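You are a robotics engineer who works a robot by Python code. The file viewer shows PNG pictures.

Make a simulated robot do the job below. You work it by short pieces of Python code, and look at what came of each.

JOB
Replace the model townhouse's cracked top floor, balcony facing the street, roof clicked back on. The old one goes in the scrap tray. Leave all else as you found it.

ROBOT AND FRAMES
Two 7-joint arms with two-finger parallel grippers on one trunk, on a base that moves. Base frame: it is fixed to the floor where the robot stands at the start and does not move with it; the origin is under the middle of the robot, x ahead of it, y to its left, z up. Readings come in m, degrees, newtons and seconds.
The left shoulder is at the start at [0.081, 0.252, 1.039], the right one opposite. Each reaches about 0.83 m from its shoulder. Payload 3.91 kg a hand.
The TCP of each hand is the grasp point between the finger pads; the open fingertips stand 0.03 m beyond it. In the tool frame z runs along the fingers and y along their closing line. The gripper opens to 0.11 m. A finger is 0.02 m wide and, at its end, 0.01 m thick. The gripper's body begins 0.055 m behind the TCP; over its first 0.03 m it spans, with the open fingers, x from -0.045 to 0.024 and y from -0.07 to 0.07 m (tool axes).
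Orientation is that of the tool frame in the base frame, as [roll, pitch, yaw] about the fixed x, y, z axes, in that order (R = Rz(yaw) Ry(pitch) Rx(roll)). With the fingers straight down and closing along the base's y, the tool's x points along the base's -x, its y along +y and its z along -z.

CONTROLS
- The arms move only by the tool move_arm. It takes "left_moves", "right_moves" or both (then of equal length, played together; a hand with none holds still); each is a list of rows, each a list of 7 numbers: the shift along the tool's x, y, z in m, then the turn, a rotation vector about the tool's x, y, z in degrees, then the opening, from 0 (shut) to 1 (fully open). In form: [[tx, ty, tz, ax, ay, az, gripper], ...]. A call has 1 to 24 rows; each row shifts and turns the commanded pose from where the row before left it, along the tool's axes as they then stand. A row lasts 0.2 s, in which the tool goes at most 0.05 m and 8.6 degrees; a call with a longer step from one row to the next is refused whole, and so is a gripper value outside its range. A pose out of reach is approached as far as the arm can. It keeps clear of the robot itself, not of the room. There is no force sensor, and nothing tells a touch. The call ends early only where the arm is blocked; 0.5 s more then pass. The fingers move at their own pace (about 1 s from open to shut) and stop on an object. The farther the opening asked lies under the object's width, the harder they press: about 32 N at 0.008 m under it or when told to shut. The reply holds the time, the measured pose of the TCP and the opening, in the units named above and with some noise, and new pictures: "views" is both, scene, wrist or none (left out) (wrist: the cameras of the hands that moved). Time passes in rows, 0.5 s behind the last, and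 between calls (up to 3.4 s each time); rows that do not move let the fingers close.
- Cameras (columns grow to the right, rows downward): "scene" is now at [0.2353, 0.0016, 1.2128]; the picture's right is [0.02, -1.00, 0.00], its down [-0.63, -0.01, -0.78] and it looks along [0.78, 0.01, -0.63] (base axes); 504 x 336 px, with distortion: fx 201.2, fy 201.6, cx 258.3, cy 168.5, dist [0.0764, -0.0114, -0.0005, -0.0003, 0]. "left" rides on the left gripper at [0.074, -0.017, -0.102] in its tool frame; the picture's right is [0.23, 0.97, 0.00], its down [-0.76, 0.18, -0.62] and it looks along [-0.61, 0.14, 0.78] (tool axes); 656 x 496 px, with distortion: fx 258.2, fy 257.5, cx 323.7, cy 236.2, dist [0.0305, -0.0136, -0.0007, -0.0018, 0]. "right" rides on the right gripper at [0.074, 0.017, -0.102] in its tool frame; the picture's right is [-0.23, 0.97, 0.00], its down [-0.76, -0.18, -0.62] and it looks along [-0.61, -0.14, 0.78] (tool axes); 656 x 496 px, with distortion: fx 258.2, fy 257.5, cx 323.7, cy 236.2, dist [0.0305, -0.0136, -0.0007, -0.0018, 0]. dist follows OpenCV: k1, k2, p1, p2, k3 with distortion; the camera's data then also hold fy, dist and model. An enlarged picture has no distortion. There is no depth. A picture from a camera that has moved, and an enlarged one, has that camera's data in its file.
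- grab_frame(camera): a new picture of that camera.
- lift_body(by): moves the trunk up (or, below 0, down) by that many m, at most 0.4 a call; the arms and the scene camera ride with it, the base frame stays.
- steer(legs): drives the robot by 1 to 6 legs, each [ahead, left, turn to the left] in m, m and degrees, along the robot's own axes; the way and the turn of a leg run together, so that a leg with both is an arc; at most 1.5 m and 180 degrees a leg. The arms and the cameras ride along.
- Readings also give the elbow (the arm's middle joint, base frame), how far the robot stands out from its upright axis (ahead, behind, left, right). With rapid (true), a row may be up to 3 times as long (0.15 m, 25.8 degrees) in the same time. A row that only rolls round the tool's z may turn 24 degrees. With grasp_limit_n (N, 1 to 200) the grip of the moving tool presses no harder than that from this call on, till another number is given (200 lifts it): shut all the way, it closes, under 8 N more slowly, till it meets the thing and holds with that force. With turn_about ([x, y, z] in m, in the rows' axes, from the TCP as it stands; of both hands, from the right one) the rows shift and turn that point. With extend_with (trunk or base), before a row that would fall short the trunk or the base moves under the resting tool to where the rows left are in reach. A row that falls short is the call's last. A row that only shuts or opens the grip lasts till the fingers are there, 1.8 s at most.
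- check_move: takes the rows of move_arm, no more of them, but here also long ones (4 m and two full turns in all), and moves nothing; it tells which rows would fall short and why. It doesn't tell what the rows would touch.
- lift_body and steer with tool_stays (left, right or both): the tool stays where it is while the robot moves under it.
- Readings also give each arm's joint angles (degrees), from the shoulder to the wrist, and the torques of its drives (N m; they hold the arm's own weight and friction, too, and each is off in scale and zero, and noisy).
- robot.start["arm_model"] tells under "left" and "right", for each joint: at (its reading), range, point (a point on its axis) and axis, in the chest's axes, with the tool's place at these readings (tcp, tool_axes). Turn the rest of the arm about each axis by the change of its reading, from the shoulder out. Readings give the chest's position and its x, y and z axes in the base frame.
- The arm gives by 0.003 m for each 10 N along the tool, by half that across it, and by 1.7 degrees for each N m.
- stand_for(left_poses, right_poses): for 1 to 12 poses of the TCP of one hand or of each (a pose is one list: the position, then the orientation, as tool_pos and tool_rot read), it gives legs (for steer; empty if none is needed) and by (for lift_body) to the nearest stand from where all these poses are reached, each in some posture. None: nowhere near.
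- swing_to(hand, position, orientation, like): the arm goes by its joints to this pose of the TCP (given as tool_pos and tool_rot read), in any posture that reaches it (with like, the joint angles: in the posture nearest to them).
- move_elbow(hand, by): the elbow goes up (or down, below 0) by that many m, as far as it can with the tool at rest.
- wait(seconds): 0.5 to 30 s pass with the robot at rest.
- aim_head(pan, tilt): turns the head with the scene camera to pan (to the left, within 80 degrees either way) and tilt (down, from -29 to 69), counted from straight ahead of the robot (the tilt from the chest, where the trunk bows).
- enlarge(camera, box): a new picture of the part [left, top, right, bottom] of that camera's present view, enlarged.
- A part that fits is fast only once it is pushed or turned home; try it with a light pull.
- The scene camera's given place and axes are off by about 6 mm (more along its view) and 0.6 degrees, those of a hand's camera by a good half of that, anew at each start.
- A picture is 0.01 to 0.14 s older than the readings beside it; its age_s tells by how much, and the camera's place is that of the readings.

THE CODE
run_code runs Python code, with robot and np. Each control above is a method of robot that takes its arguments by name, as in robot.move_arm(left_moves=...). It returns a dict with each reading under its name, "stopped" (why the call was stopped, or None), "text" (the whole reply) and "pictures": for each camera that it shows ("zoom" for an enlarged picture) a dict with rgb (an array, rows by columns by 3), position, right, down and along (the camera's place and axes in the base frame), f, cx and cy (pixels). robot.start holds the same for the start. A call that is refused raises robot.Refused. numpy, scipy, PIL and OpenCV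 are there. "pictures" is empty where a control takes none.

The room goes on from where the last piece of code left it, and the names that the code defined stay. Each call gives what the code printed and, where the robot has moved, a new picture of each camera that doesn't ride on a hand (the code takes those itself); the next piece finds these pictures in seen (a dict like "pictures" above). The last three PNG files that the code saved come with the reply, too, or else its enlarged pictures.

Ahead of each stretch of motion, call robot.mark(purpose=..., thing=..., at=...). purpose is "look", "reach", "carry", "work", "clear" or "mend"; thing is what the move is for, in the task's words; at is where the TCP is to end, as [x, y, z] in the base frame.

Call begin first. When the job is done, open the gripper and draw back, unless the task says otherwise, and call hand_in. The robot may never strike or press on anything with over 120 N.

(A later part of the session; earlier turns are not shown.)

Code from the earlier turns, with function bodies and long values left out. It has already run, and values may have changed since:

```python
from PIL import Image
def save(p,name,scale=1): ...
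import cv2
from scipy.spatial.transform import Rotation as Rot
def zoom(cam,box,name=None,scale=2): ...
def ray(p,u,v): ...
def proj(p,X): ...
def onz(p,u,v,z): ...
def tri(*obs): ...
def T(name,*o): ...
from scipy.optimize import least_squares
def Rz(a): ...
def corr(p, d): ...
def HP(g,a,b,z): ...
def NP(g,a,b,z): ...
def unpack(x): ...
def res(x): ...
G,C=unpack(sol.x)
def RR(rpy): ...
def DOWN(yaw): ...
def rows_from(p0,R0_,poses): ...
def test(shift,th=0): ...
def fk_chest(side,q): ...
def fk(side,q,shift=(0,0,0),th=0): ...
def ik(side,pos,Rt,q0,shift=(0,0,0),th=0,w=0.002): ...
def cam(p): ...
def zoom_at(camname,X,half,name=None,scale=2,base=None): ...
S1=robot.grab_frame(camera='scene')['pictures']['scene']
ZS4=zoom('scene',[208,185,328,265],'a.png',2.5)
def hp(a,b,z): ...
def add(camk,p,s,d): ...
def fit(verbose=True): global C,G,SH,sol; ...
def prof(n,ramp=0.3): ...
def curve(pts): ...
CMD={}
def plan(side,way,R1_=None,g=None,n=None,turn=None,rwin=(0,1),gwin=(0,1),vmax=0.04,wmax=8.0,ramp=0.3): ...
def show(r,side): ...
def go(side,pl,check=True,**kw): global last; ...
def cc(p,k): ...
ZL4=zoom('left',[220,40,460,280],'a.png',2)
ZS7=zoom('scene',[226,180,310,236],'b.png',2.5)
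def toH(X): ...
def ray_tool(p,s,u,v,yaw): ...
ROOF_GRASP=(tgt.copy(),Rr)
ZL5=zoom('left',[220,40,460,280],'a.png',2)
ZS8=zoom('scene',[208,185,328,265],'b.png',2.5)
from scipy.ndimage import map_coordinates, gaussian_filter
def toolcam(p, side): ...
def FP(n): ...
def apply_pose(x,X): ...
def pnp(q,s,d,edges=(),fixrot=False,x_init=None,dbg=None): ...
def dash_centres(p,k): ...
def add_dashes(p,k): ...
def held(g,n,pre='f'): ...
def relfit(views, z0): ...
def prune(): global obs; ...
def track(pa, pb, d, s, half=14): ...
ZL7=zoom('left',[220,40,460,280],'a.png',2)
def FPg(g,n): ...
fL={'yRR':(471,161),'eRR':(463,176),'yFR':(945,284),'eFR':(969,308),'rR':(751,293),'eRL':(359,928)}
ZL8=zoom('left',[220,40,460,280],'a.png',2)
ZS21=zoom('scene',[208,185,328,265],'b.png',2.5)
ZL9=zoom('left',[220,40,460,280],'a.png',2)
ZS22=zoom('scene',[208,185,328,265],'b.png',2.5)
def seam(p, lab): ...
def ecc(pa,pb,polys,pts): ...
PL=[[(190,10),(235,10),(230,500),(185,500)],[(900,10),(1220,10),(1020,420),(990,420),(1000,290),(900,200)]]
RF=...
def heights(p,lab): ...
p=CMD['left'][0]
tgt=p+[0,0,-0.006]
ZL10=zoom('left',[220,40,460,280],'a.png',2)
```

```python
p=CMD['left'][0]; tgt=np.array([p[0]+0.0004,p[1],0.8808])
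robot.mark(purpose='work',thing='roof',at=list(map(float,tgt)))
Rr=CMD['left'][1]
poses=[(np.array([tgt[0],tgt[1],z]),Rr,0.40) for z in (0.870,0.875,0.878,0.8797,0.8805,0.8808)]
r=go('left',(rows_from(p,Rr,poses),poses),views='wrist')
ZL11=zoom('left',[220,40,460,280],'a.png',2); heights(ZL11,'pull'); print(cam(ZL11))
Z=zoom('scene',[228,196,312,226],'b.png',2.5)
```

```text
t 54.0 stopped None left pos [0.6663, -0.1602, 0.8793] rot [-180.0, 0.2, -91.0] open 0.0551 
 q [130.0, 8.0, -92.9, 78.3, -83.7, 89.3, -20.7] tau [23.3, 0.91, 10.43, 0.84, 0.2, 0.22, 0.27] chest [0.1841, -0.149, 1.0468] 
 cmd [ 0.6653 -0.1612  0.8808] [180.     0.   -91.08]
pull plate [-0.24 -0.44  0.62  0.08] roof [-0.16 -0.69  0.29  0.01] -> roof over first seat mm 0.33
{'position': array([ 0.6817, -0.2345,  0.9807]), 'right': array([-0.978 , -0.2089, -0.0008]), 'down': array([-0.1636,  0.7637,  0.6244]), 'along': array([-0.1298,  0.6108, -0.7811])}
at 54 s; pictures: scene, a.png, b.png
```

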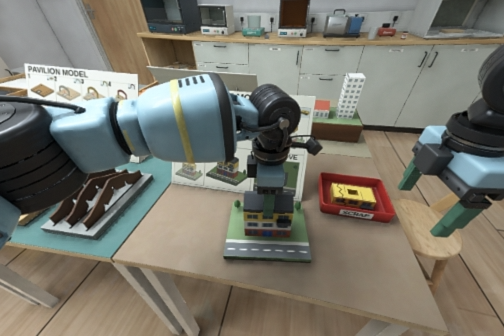

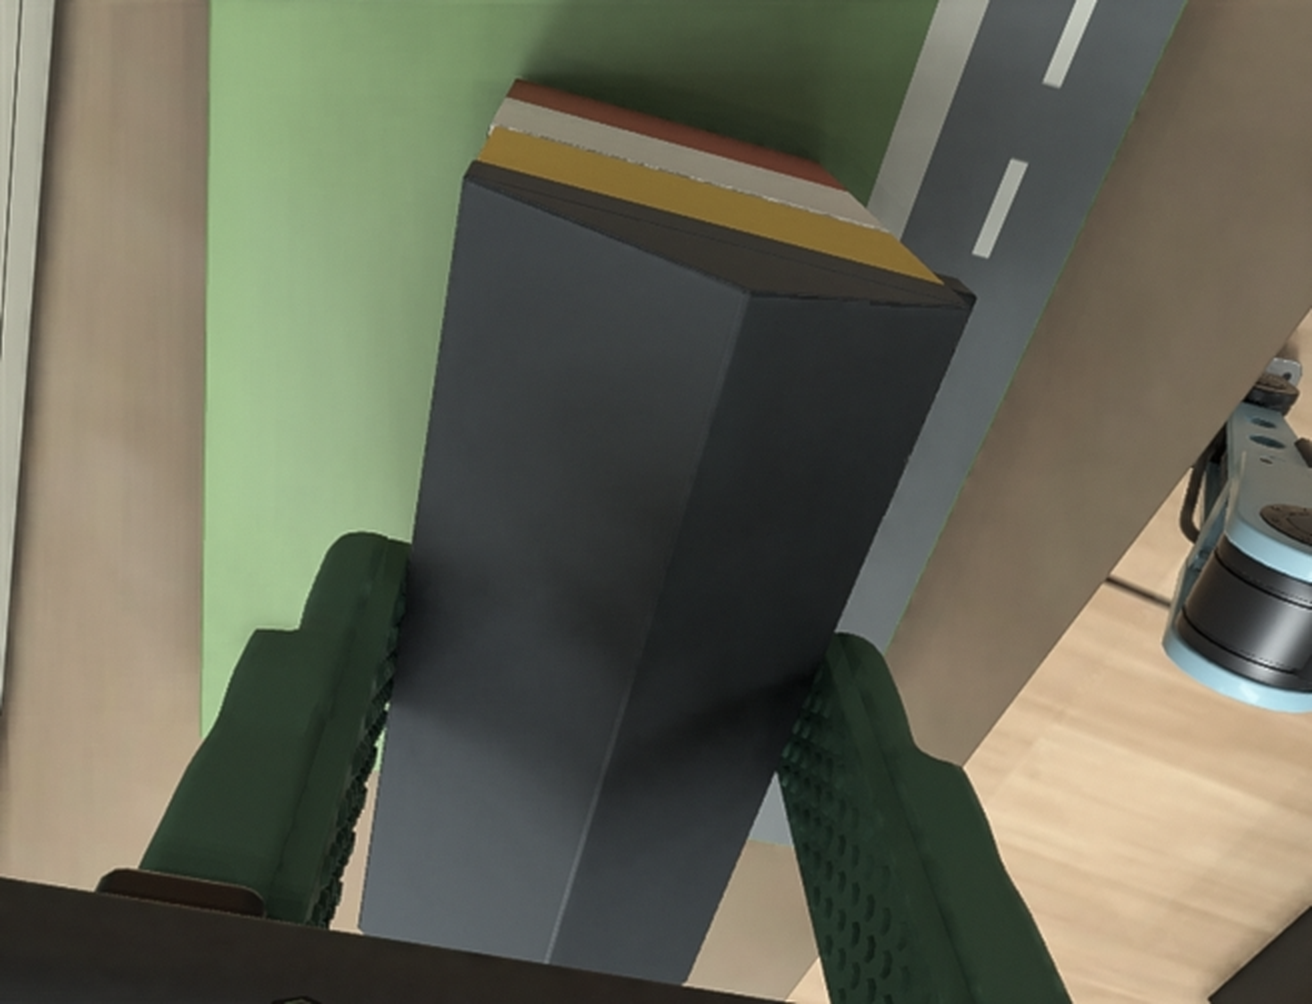

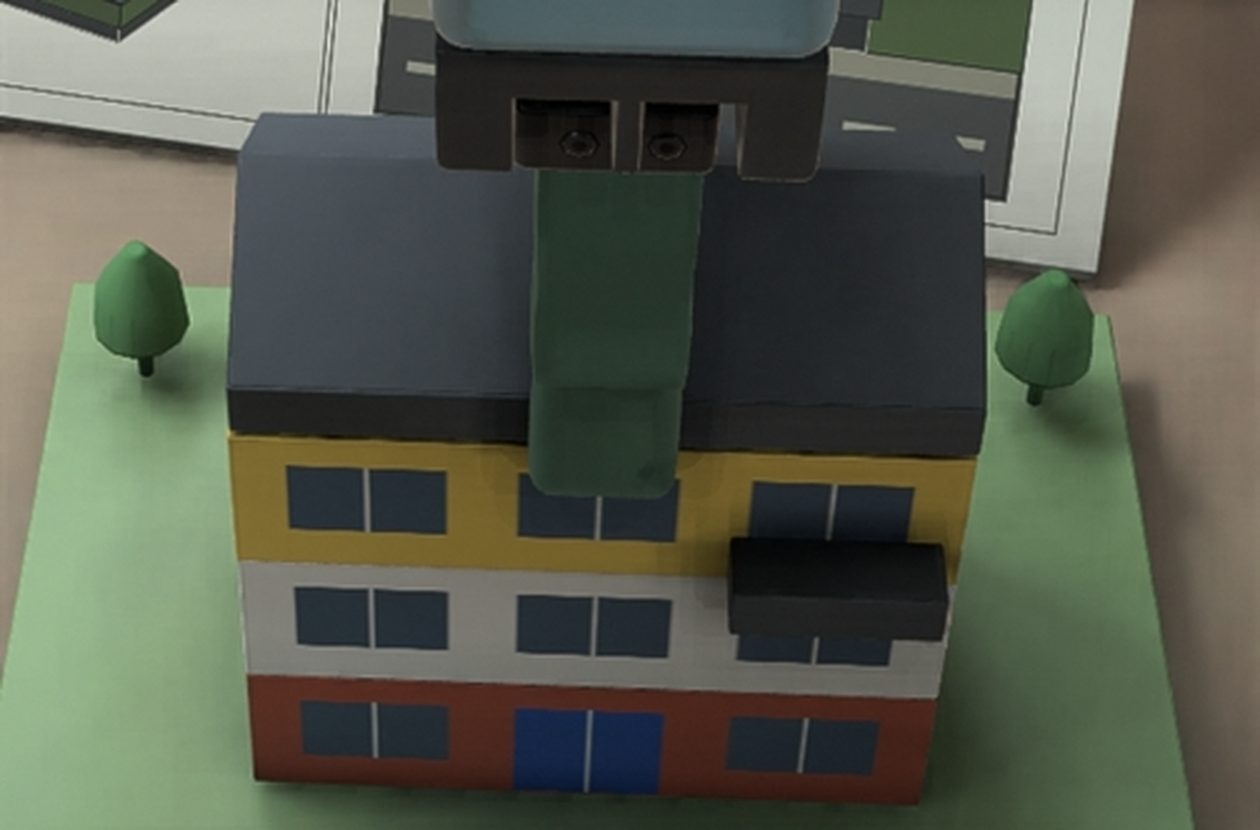

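```python
p,Rr,_=CMD['left']; p1=np.array([p[0]+0.0004,p[1],0.8782]); END=np.array([0.62,0.06,0.97])
robot.mark(purpose='clear',thing='roof',at=list(map(float,END)))
c0=CMD['left']; CMD['left']=(p1,Rr,0.70)
pl=plan('left',[p1+[0,0,0.075],p1+[-0.008,0.04,0.09],END],g=1.0,gwin=(0.1,0.7),vmax=0.04)
CMD['left']=c0
poses=[(p1,Rr,0.40),(p1,Rr,0.70)]+pl[1]
r=go('left',(rows_from(p,Rr,poses),poses),views='both')
ZS23=zoom('scene',[208,185,328,265],'a.png',2.5); seam(ZS4,'start'); seam(ZS23,'end  ')
ZS24=zoom('scene',[310,165,400,230],'b.png',2)
Sx=robot.grab_frame(camera='scene')['pictures']['scene']
Image.fromarray(np.vstack([S1['rgb'],Sx['rgb']])).resize((1008,1344),Image.LANCZOS).save('c.png')
```

```text
t 57.0 stopped None left pos [0.6222, 0.0603, 0.9706] rot [-179.9, 0.0, -91.1] open 0.11 
 q [136.6, 44.1, -85.7, 104.5, -77.6, 100.4, -29.1] tau [17.02, -1.17, 8.34, -0.46, 0.09, 0.06, 0.21] chest [0.1836, -0.1491, 1.0492] 
 cmd [0.62 0.06 0.97] [180.     0.   -91.08]
start [  0.17  30.    60.66  90.23 100.56] [ -0.32  30.    60.41  90.3  100.42]
end   [ -0.43  30.    59.3   89.6  101.59] [ -0.23  30.    59.38  89.63 101.89]
at 57 s; pictures: scene, a.png, b.png, c.png
```

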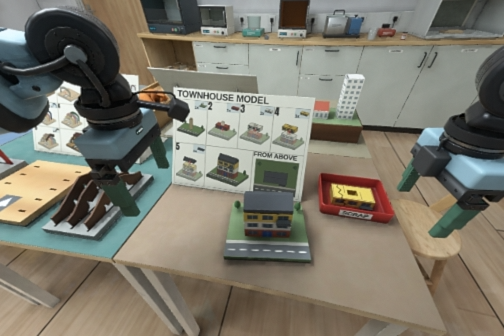

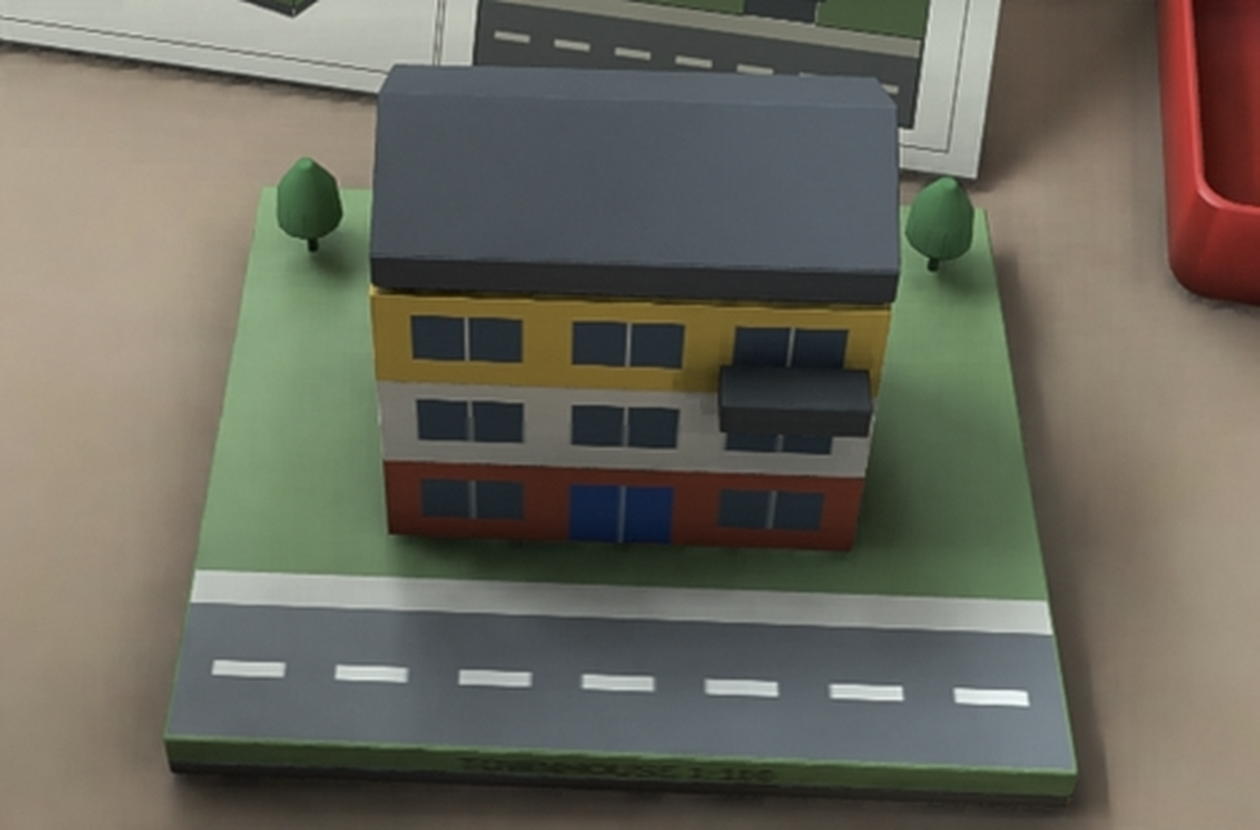

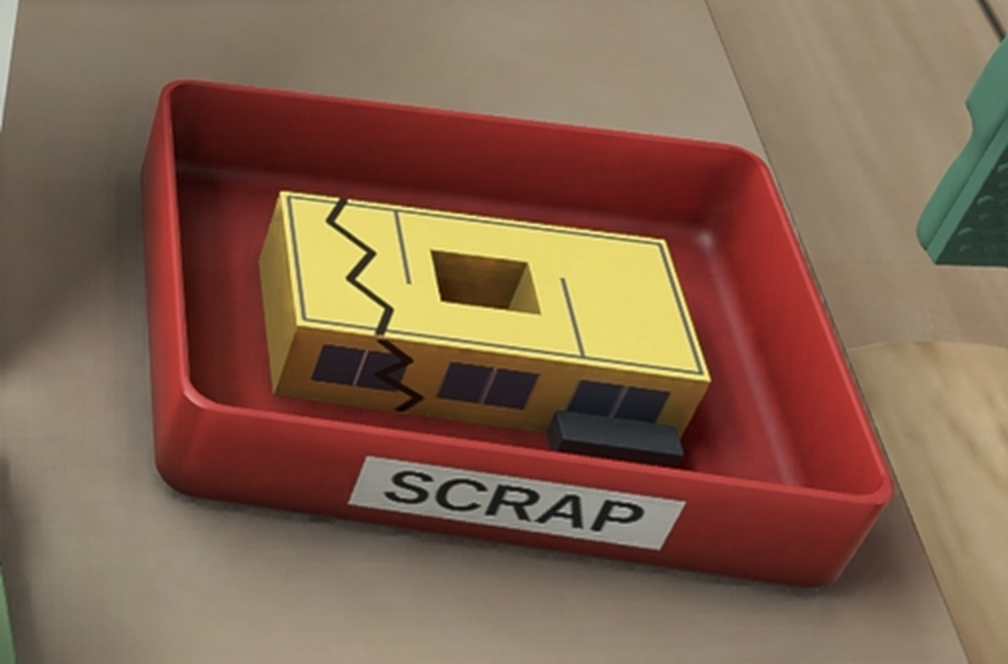

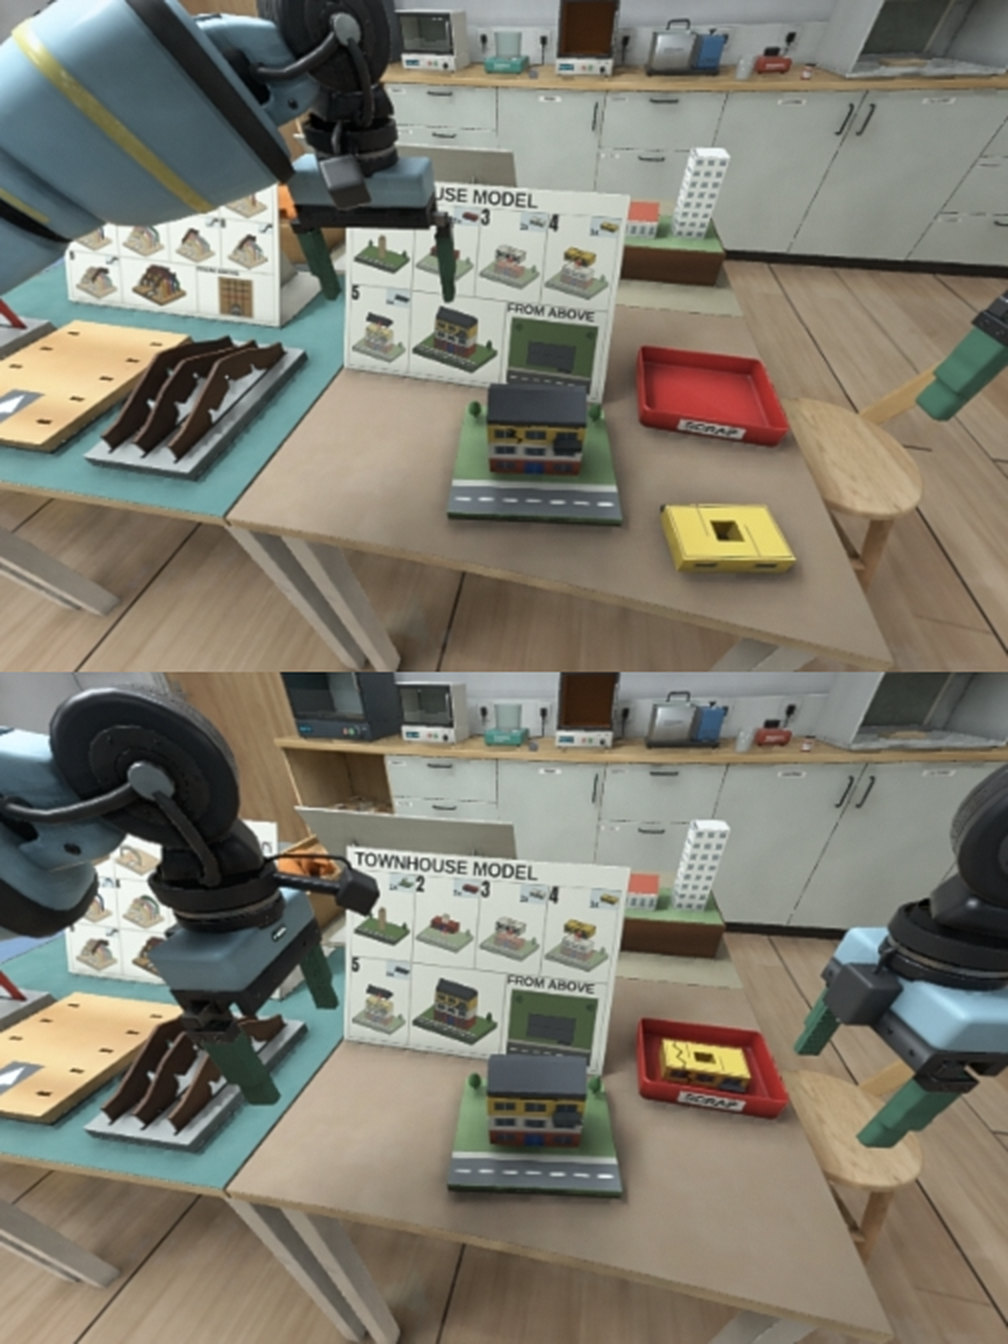

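```python
ZS25=zoom('scene',[226,180,310,236],'a.png',2.5)
def rect(p,y0,y1,z0=0.075,z1=0.108,res=0.00005):
    q=corr(p,C['s'])
    # anchor on the red/white seam so that trunk motion drops out
    ys=np.arange(y0,y1,-res); zs=np.arange(z1,z0,-res); Y,Z_=np.meshgrid(ys,zs)
    X=np.array([G['hx'],G['hy'],G['zt']+G['tp']])+np.stack([np.full(Y.size,-G['W']/2),Y.ravel(),Z_.ravel()],1)@Rz(G['hyaw']).T
    c=X-q['position']; u=(c@q['right'])/(c@q['along'])*q['f']+q['cx']; v=(c@q['down'])/(c@q['along'])*q['f']+q['cy']
    im=cv2.remap(p['rgb'],u.reshape(Y.shape).astype(np.float32),v.reshape(Y.shape).astype(np.float32),cv2.INTER_CUBIC)
    return (255*(im/255.)**0.65).astype(np.uint8)
rowsI=[np.hstack([rect(p_,0.060,0.028,0.083,0.105,0.00007),rect(p_,-0.028,-0.060,0.083,0.105,0.00007)]) for p_ in (ZS7,ZS21,Z,ZS25)]
Image.fromarray(np.vstack(rowsI)).save('b.png')
for p_,lab in ((ZS7,'start'),(ZS21,'lowered'),(Z,'pull '),(ZS25,'end  ')): seam(p_,lab)
```

```text
start [  0.64  30.    60.2   90.31 100.29] [  4.37  30.    59.41  90.05 101.47]
lowered [ -0.11  30.    59.54  89.1  101.42] [  0.07  30.    58.94  89.41 101.83]
pull  [-0.11 30.   59.42 89.58 99.8 ] [ 0.16 30.   59.38 89.28 98.48]
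code50:12: RuntimeWarning: invalid value encountered in scalar divide
  m=np.abs(zc-z0)<0.004; g_=gm[m]; w=np.clip(g_-0.6*g_.max(),0,None); row.append((zc[m]*w).sum()/w.sum()*1000)
end   [  0.82  30.    59.43  89.32 101.36] [   nan  30.    59.54  89.6  102.43]
at 57 s; pictures: a.png, b.png
```

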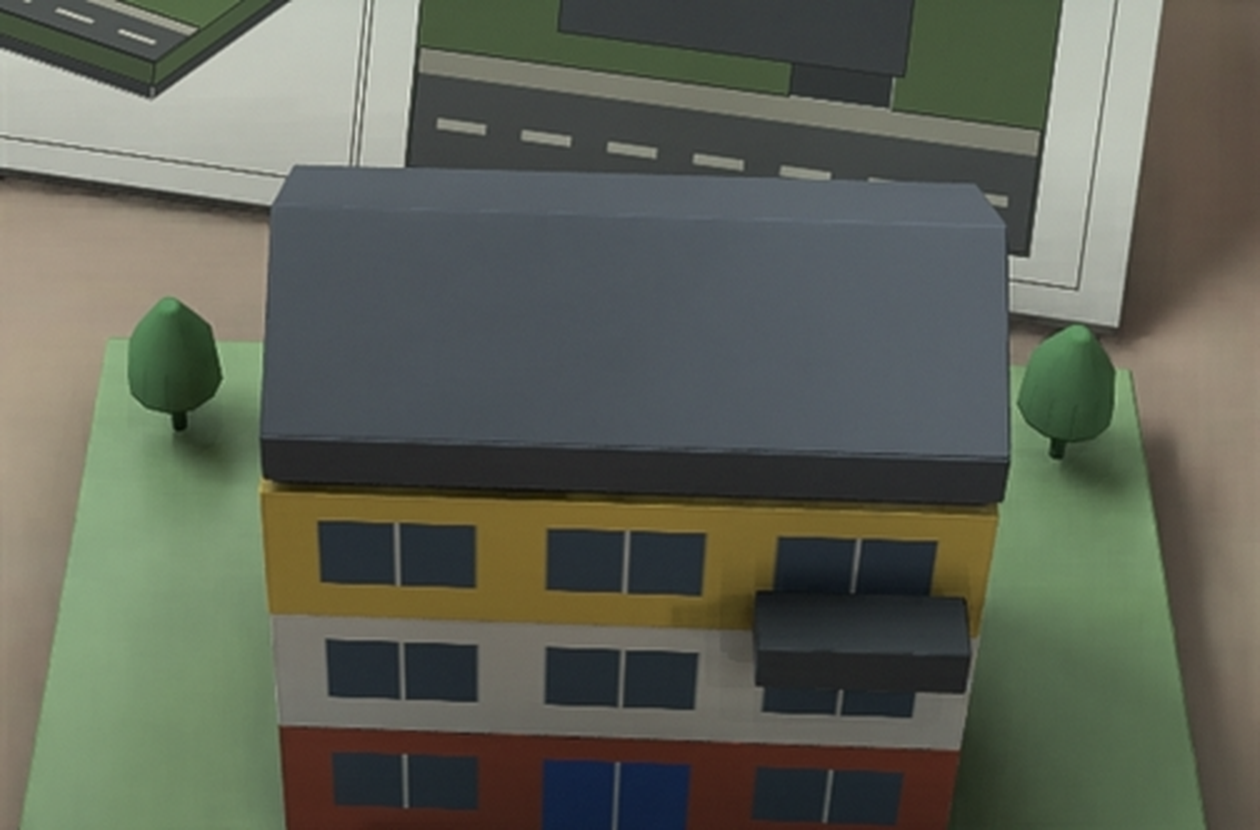

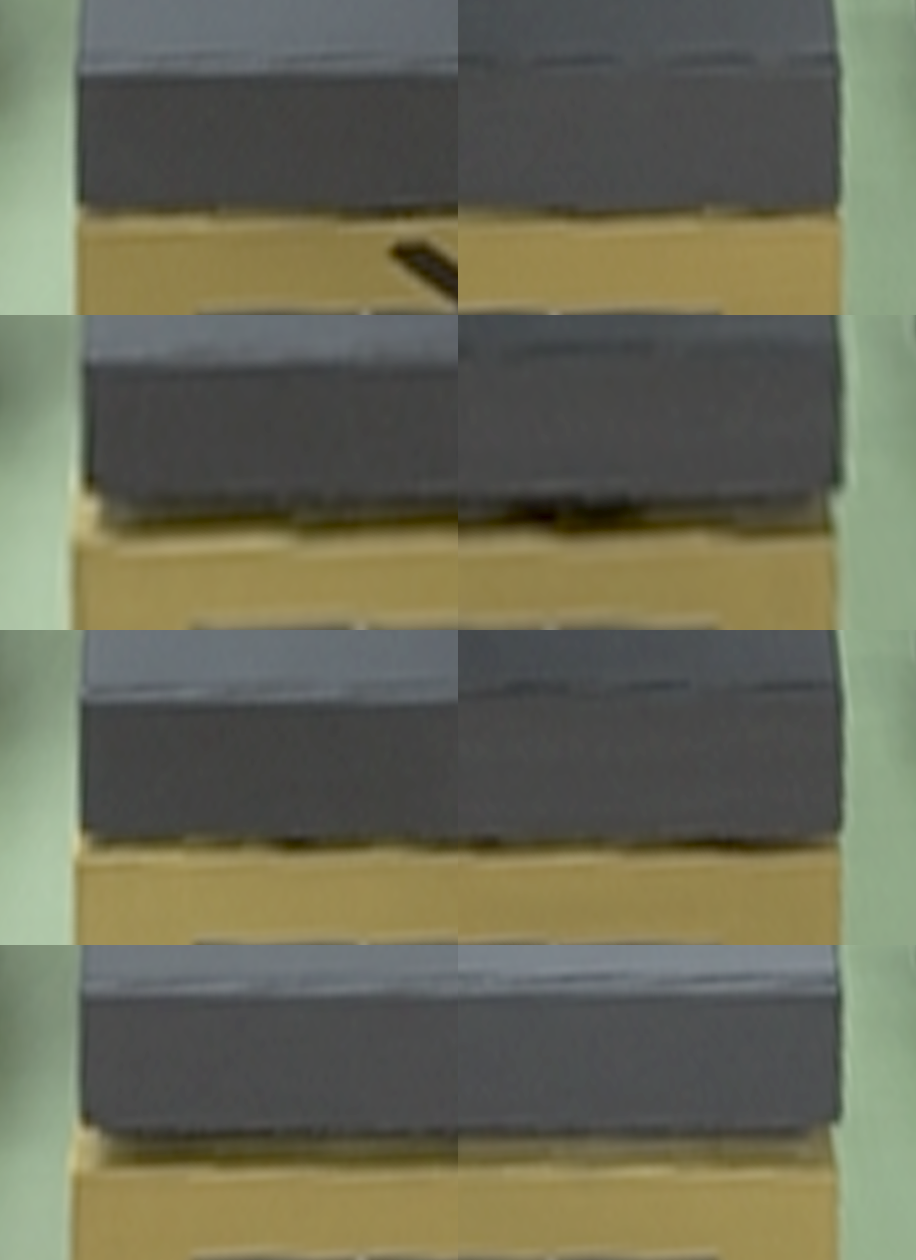

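```python
print(len(poses))
g1=ROOF_GRASP[0]+[0.0004,0,0.002]
robot.mark(purpose='mend',thing='roof',at=list(map(float,g1)))
pl=plan('left',[[g1[0],g1[1]+0.03,0.965],[g1[0],g1[1],0.95],g1],ROOF_GRASP[1],g=0.62,gwin=(0.3,0.95),vmax=0.035,ramp=0.4)
print(np.array([np.r_[x[0],x[2]] for x in pl[1]]).round(3))
r=go('left',pl,views='wrist')
ZL12=zoom('left',[220,40,460,280],'a.png',2); print(cam(ZL12))
def ecc(pa,pb,polys,pts,starts=((0,0),(-1.5,0),(0,2),(-1.5,2),(0,4),(1,2))):
    A=cv2.cvtColor(pa['rgb'],cv2.COLOR_RGB2GRAY).astype(np.float32);B=cv2.cvtColor(pb['rgb'],cv2.COLOR_RGB2GRAY).astype(np.float32)
    def gm(I):
        I=cv2.GaussianBlur(I,(0,0),1.5); return np.hypot(cv2.Sobel(I,cv2.CV_32F,1,0),cv2.Sobel(I,cv2.CV_32F,0,1))
    A,B=gm(A),gm(B); m=np.zeros(A.shape,np.uint8)
    for pl in polys: cv2.fillPoly(m,[np.array(pl,np.int32)//2],1)
    yy,xx=np.nonzero(m&(A>np.percentile(A[m>0],70))); a=A[yy,xx]; a=a/np.linalg.norm(a)
    q=toolcam(pa,'left'); K=np.stack([(xx-q['cx'])/q['f'],(yy-q['cy'])/q['f'],np.ones(len(xx))],1)@np.stack([q['right'],q['down'],q['along']])
    X=q['position']+K*((pts-q['position'][2])/K[:,2])[:,None]
    def f(x):
        uv=proj(q,X+x[:3]*1e-3+np.cross([0,0,x[3]*1e-3],X)); b=map_coordinates(B,[uv[:,1],uv[:,0]],order=1); return b/np.linalg.norm(b)-a
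    best=min((least_squares(f,[0,y0,z0,0],x_scale=1) for y0,z0 in starts),key=lambda s:s.cost)
    return best.x.round(2)
heights(ZL12,'free now')
ZS26=zoom('scene',[226,180,310,236],'b.png',2.5)
```

```text
12
[[ 0.621  0.055  0.97   1.   ]
 [ 0.625  0.039  0.969  1.   ]
 [ 0.631  0.015  0.969  1.   ]
 [ 0.638 -0.016  0.968  1.   ]
 [ 0.646 -0.049  0.966  0.952]
 [ 0.653 -0.082  0.965  0.883]
 [ 0.66  -0.116  0.962  0.814]
 [ 0.666 -0.148  0.956  0.746]
 [ 0.666 -0.159  0.927  0.684]
 [ 0.666 -0.161  0.902  0.634]
 [ 0.666 -0.161  0.886  0.62 ]
 [ 0.666 -0.161  0.881  0.62 ]]
t 59.9 stopped None left pos [0.6672, -0.1615, 0.8808] rot [180.0, 0.0, -90.8] open 0.0682 
 q [128.5, 7.9, -91.6, 77.5, -85.0, 90.1, -21.0] tau [19.55, 0.22, 8.65, 0.29, 0.12, 0.11, 0.15] chest [0.1828, -0.1503, 1.0513] 
 cmd [ 0.6656 -0.1612  0.8808] [180.     0.   -91.08]
{'position': array([ 0.6825, -0.2353,  0.9833]), 'right': array([-0.9769, -0.2137, -0.0007]), 'down': array([-0.1675,  0.7635,  0.6238]), 'along': array([-0.1328,  0.6095, -0.7816])}
free now plate [-0.88  1.22  3.12  2.78] roof [-0.47  0.74  1.89  1.27] -> roof over first seat mm 1.23
at 60 s; pictures: scene, a.png, b.png
```

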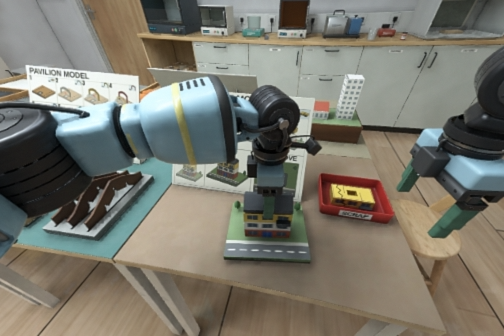

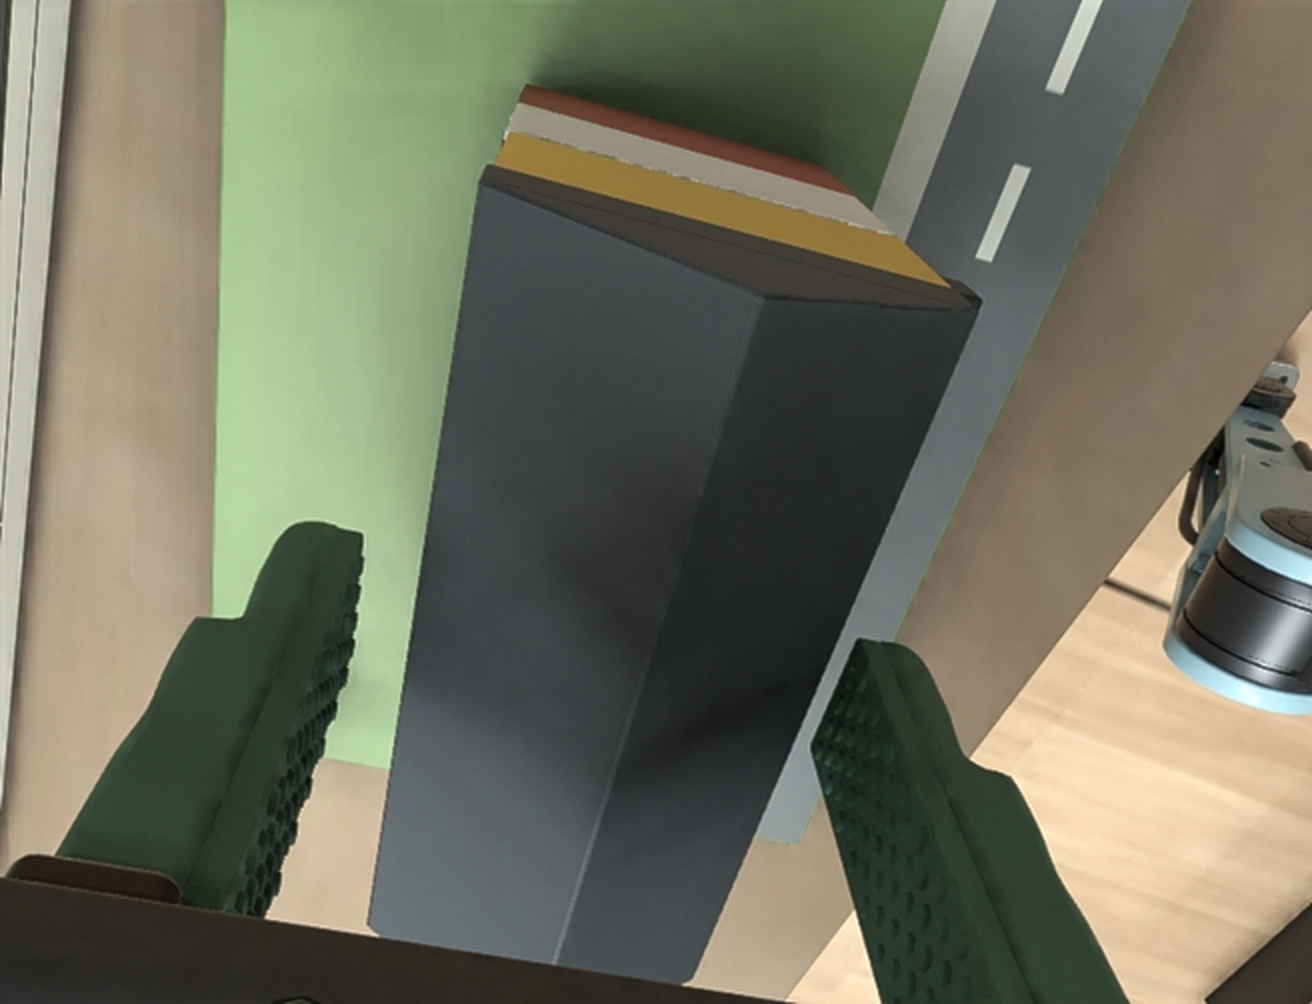

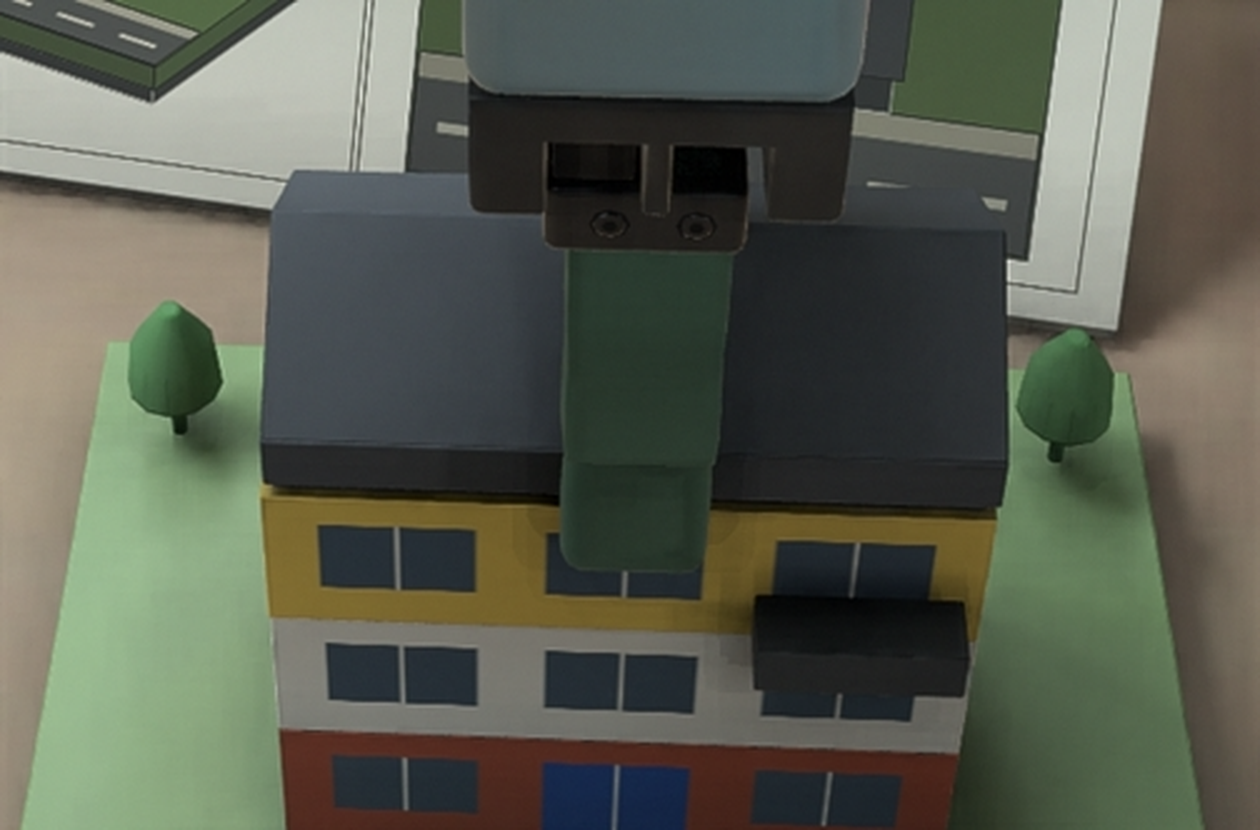

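```python
p,Rr,_=CMD['left']; g2=p+[-0.0011,0.0003,0]; Rr2=Rot.from_euler('z',-0.1,degrees=True)*Rr
robot.mark(purpose='mend',thing='roof',at=list(map(float,g2)))
poses=[(g2,Rr2,0.58),(g2,Rr2,0.40),(g2,Rr2,0.40)]
r=go('left',(rows_from(p,Rr,poses),poses),views='none')
ZL13=zoom('left',[220,40,460,280]); heights(ZL13,'regripped'); G2=g2.copy()
r=go('left',plan('left',[g2+[0,0,0.002]],n=2),views='none')
ZL14=zoom('left',[220,40,460,280],'a.png',2); heights(ZL14,'+2mm')
```

```text
t 60.8 stopped None left pos [0.6646, -0.1588, 0.8813] rot [180.0, 0.0, -91.1] open 0.0551 
 q [128.5, 8.2, -91.5, 78.1, -85.0, 90.2, -21.0] tau [20.11, -0.41, 8.33, 0.26, 0.11, 0.09, 0.28] chest [0.1828, -0.1502, 1.0513] 
 cmd [ 0.6645 -0.1609  0.8808] [-180.      0.    -91.18]
regripped plate [ 0.21 -0.5   3.87 -3.06] roof [ 0.46 -0.67  1.89 -0.99] -> roof over first seat mm 1.98
t 61.7 stopped None left pos [0.6656, -0.1602, 0.8824] rot [180.0, 0.1, -91.1] open 0.0551 
 q [128.6, 7.9, -91.5, 77.9, -84.9, 90.4, -21.0] tau [20.92, -0.84, 9.12, 0.36, 0.21, -0.42, 0.25] chest [0.1829, -0.15, 1.0513] 
 cmd [ 0.6645 -0.1609  0.8828] [-180.      0.    -91.18]
+2mm plate [-0.02 -0.44  4.45 -2.08] roof [ 0.46 -0.66  1.89 -1.23] -> roof over first seat mm 2.56
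at 62 s; pictures: scene, a.png
```

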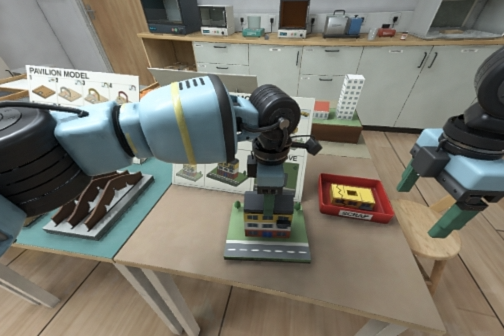

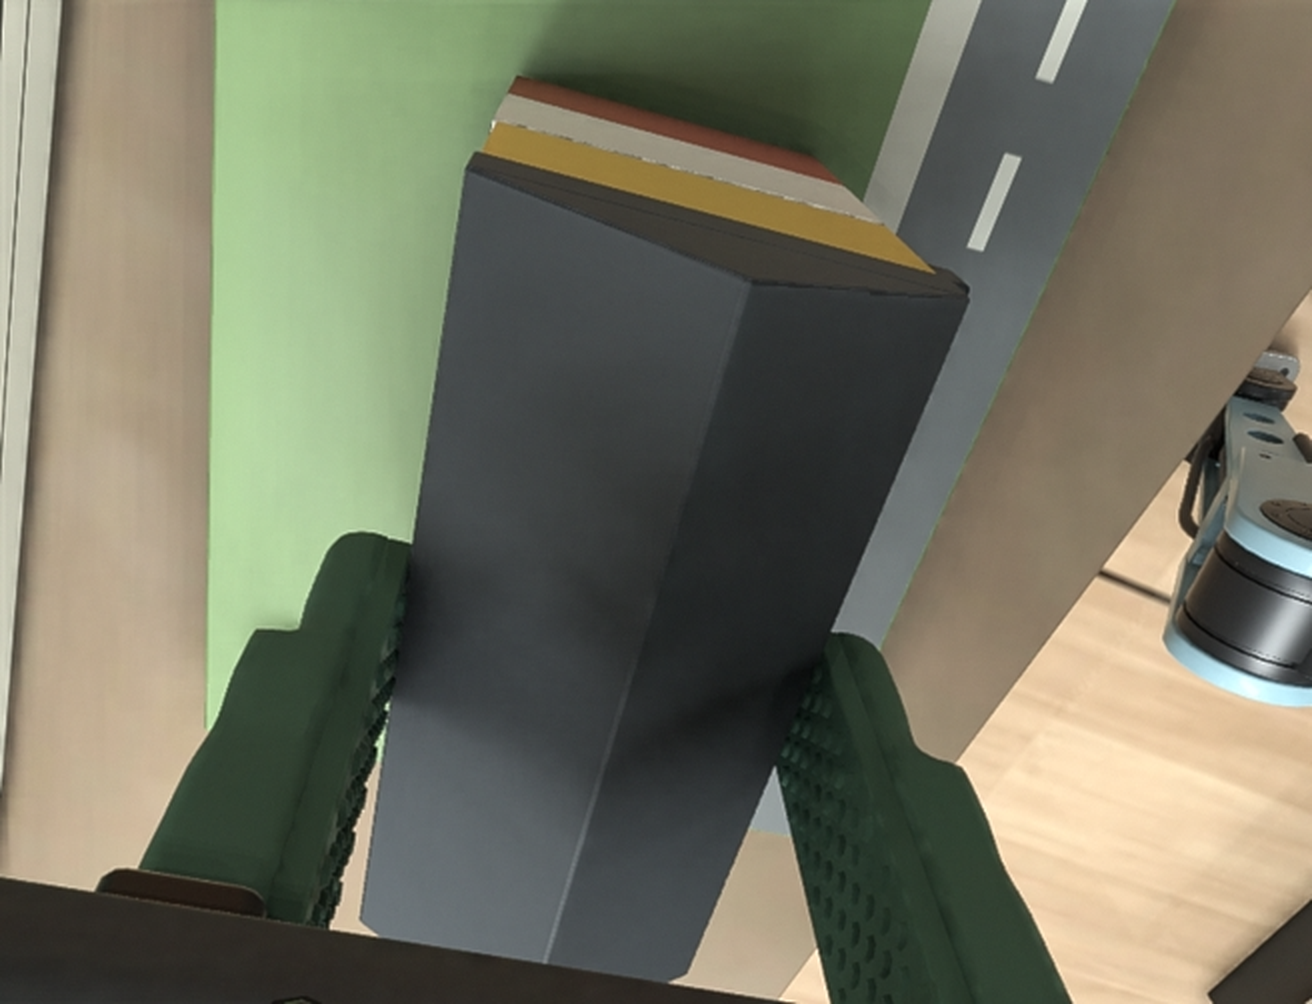

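```python
tgt=G2+[0.0002,0,0.0125]
robot.mark(purpose='mend',thing='roof',at=list(map(float,tgt)))
r=go('left',plan('left',[tgt],n=3),views='none')
ZL15=zoom('left',[220,40,460,280],'a.png',2)
st_=((0,12),(0,14),(0,16),(-1.5,14),(1,14),(0,18))
print('now',ecc(ZL4,ZL15,PL,0.122,st_),'earlier hover',ecc(ZL4,ZL7,PL,0.122,st_),'roof in hand now/earlier',ecc(ZL4,ZL15,RF,0.0205),ecc(ZL4,ZL7,RF,0.0205))
ZS27=zoom('scene',[208,185,328,265],'b.png',2.5)
```

```text
t 62.6 stopped None left pos [0.6666, -0.1623, 0.8934] rot [179.9, 0.0, -91.2] open 0.0551 
 q [129.5, 7.9, -90.8, 77.4, -84.3, 91.3, -21.4] tau [19.41, 0.6, 8.65, 0.5, 0.14, 0.05, 0.26] chest [0.1828, -0.1502, 1.0513] 
 cmd [ 0.6647 -0.1609  0.8933] [-180.      0.    -91.18]
now [-0.89  1.01 16.11 -3.64] earlier hover [-0.21 -0.55 14.94  0.27] roof in hand now/earlier [ 0.39 -0.68  1.91 -0.7 ] [-0.17 -0.7   0.63 -0.43]
at 63 s; pictures: scene, a.png, b.png
```

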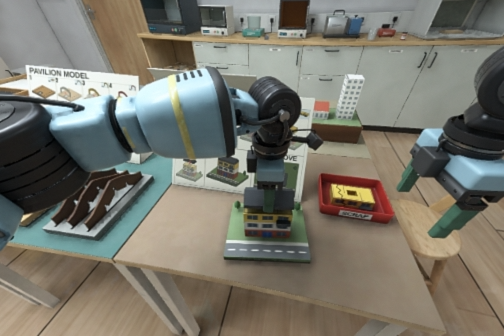

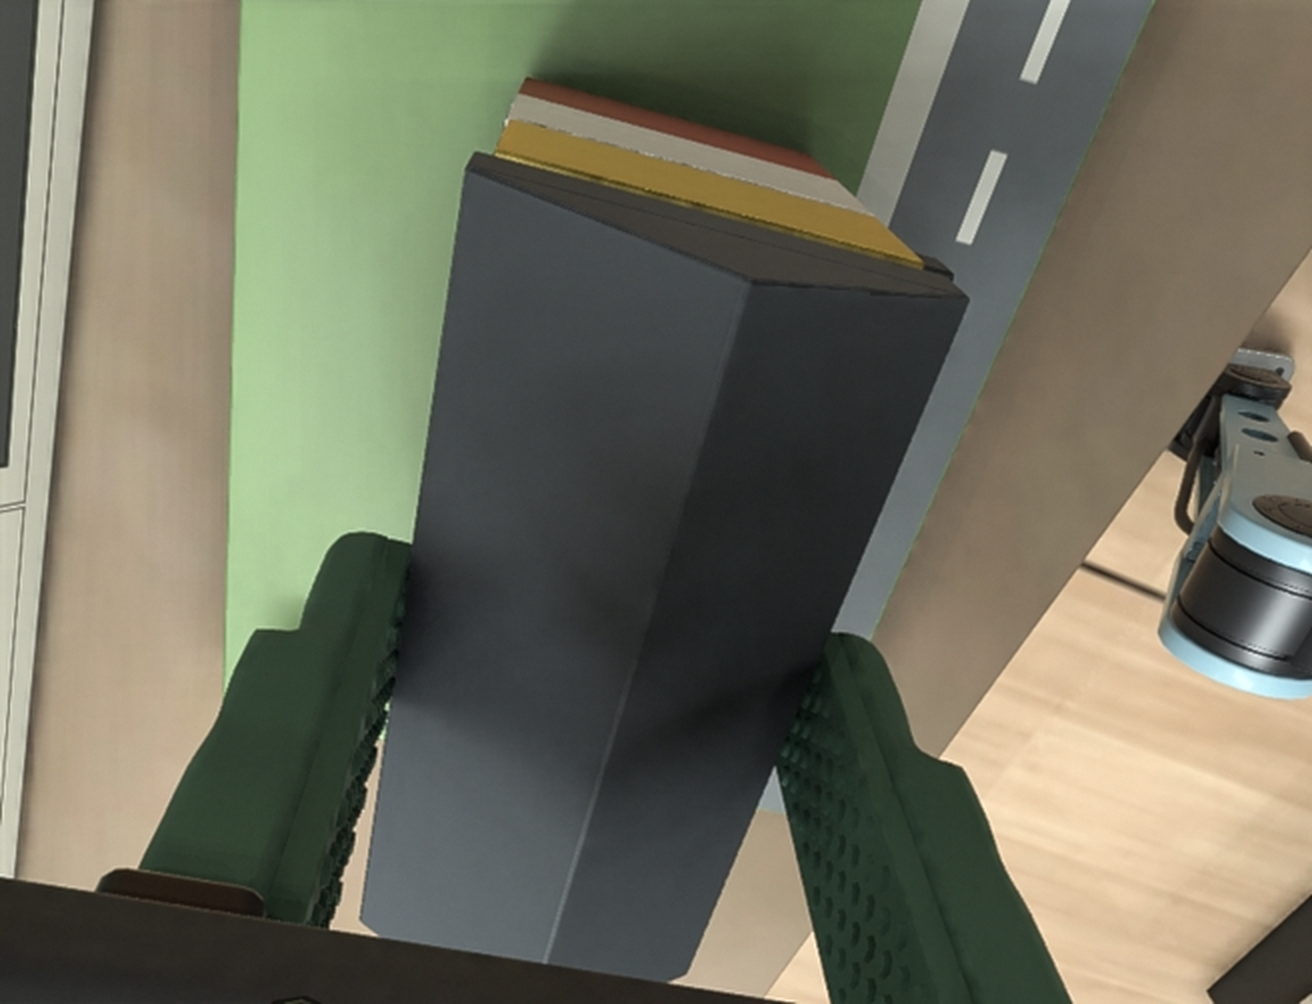

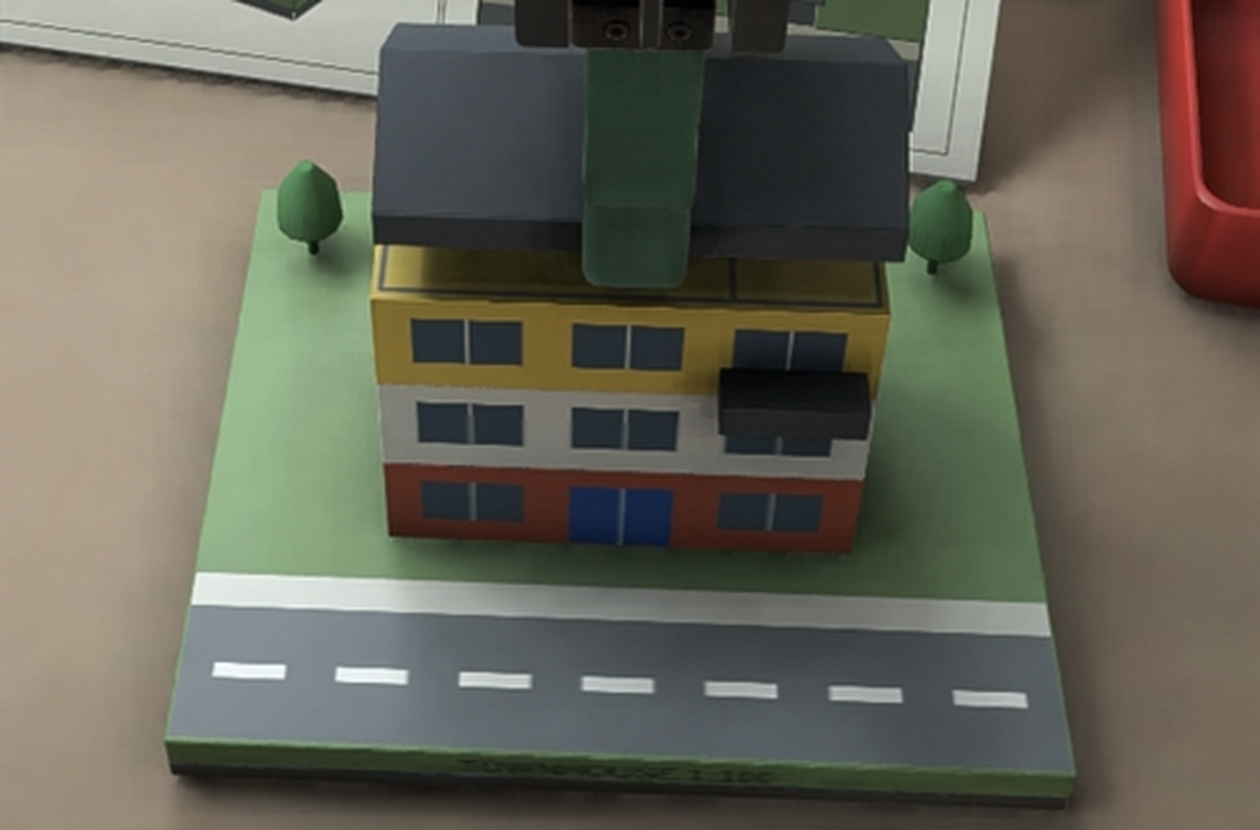

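```python
p,Rr,_=CMD['left']; tgt=p+[-0.0007,0.0005,-0.0035]
robot.mark(purpose='mend',thing='roof',at=list(map(float,G2)))
r=go('left',plan('left',[tgt],Rot.from_euler('z',0.1,degrees=True)*Rr,n=2),views='none')
ZL16=zoom('left',[220,40,460,280],'a.png',2)
st_=((0,10),(0,12),(0,14),(-1.5,12),(1,12),(-1.5,14))
a=ecc(ZL4,ZL16,PL,0.122,st_); b=ecc(ZL4,ZL16,RF,0.0205); print(a,b,a-b)
ZS28=zoom('scene',[208,185,328,265],'b.png',2.5)
```

```text
t 63.5 stopped None left pos [0.6646, -0.1603, 0.8893] rot [179.9, 0.0, -91.2] open 0.0551 
 q [129.2, 8.0, -91.0, 77.9, -84.5, 91.0, -21.0] tau [19.59, 0.29, 8.53, 0.14, 0.02, -0.05, 0.18] chest [0.1828, -0.1502, 1.0513] 
 cmd [ 0.664  -0.1604  0.8898] [180.     0.   -91.08]
[-0.71 -0.83 12.03 -2.67] [ 0.47 -0.67  1.89 -0.89] [-1.18 -0.16 10.14 -1.78]
at 63 s; pictures: scene, a.png, b.png
```

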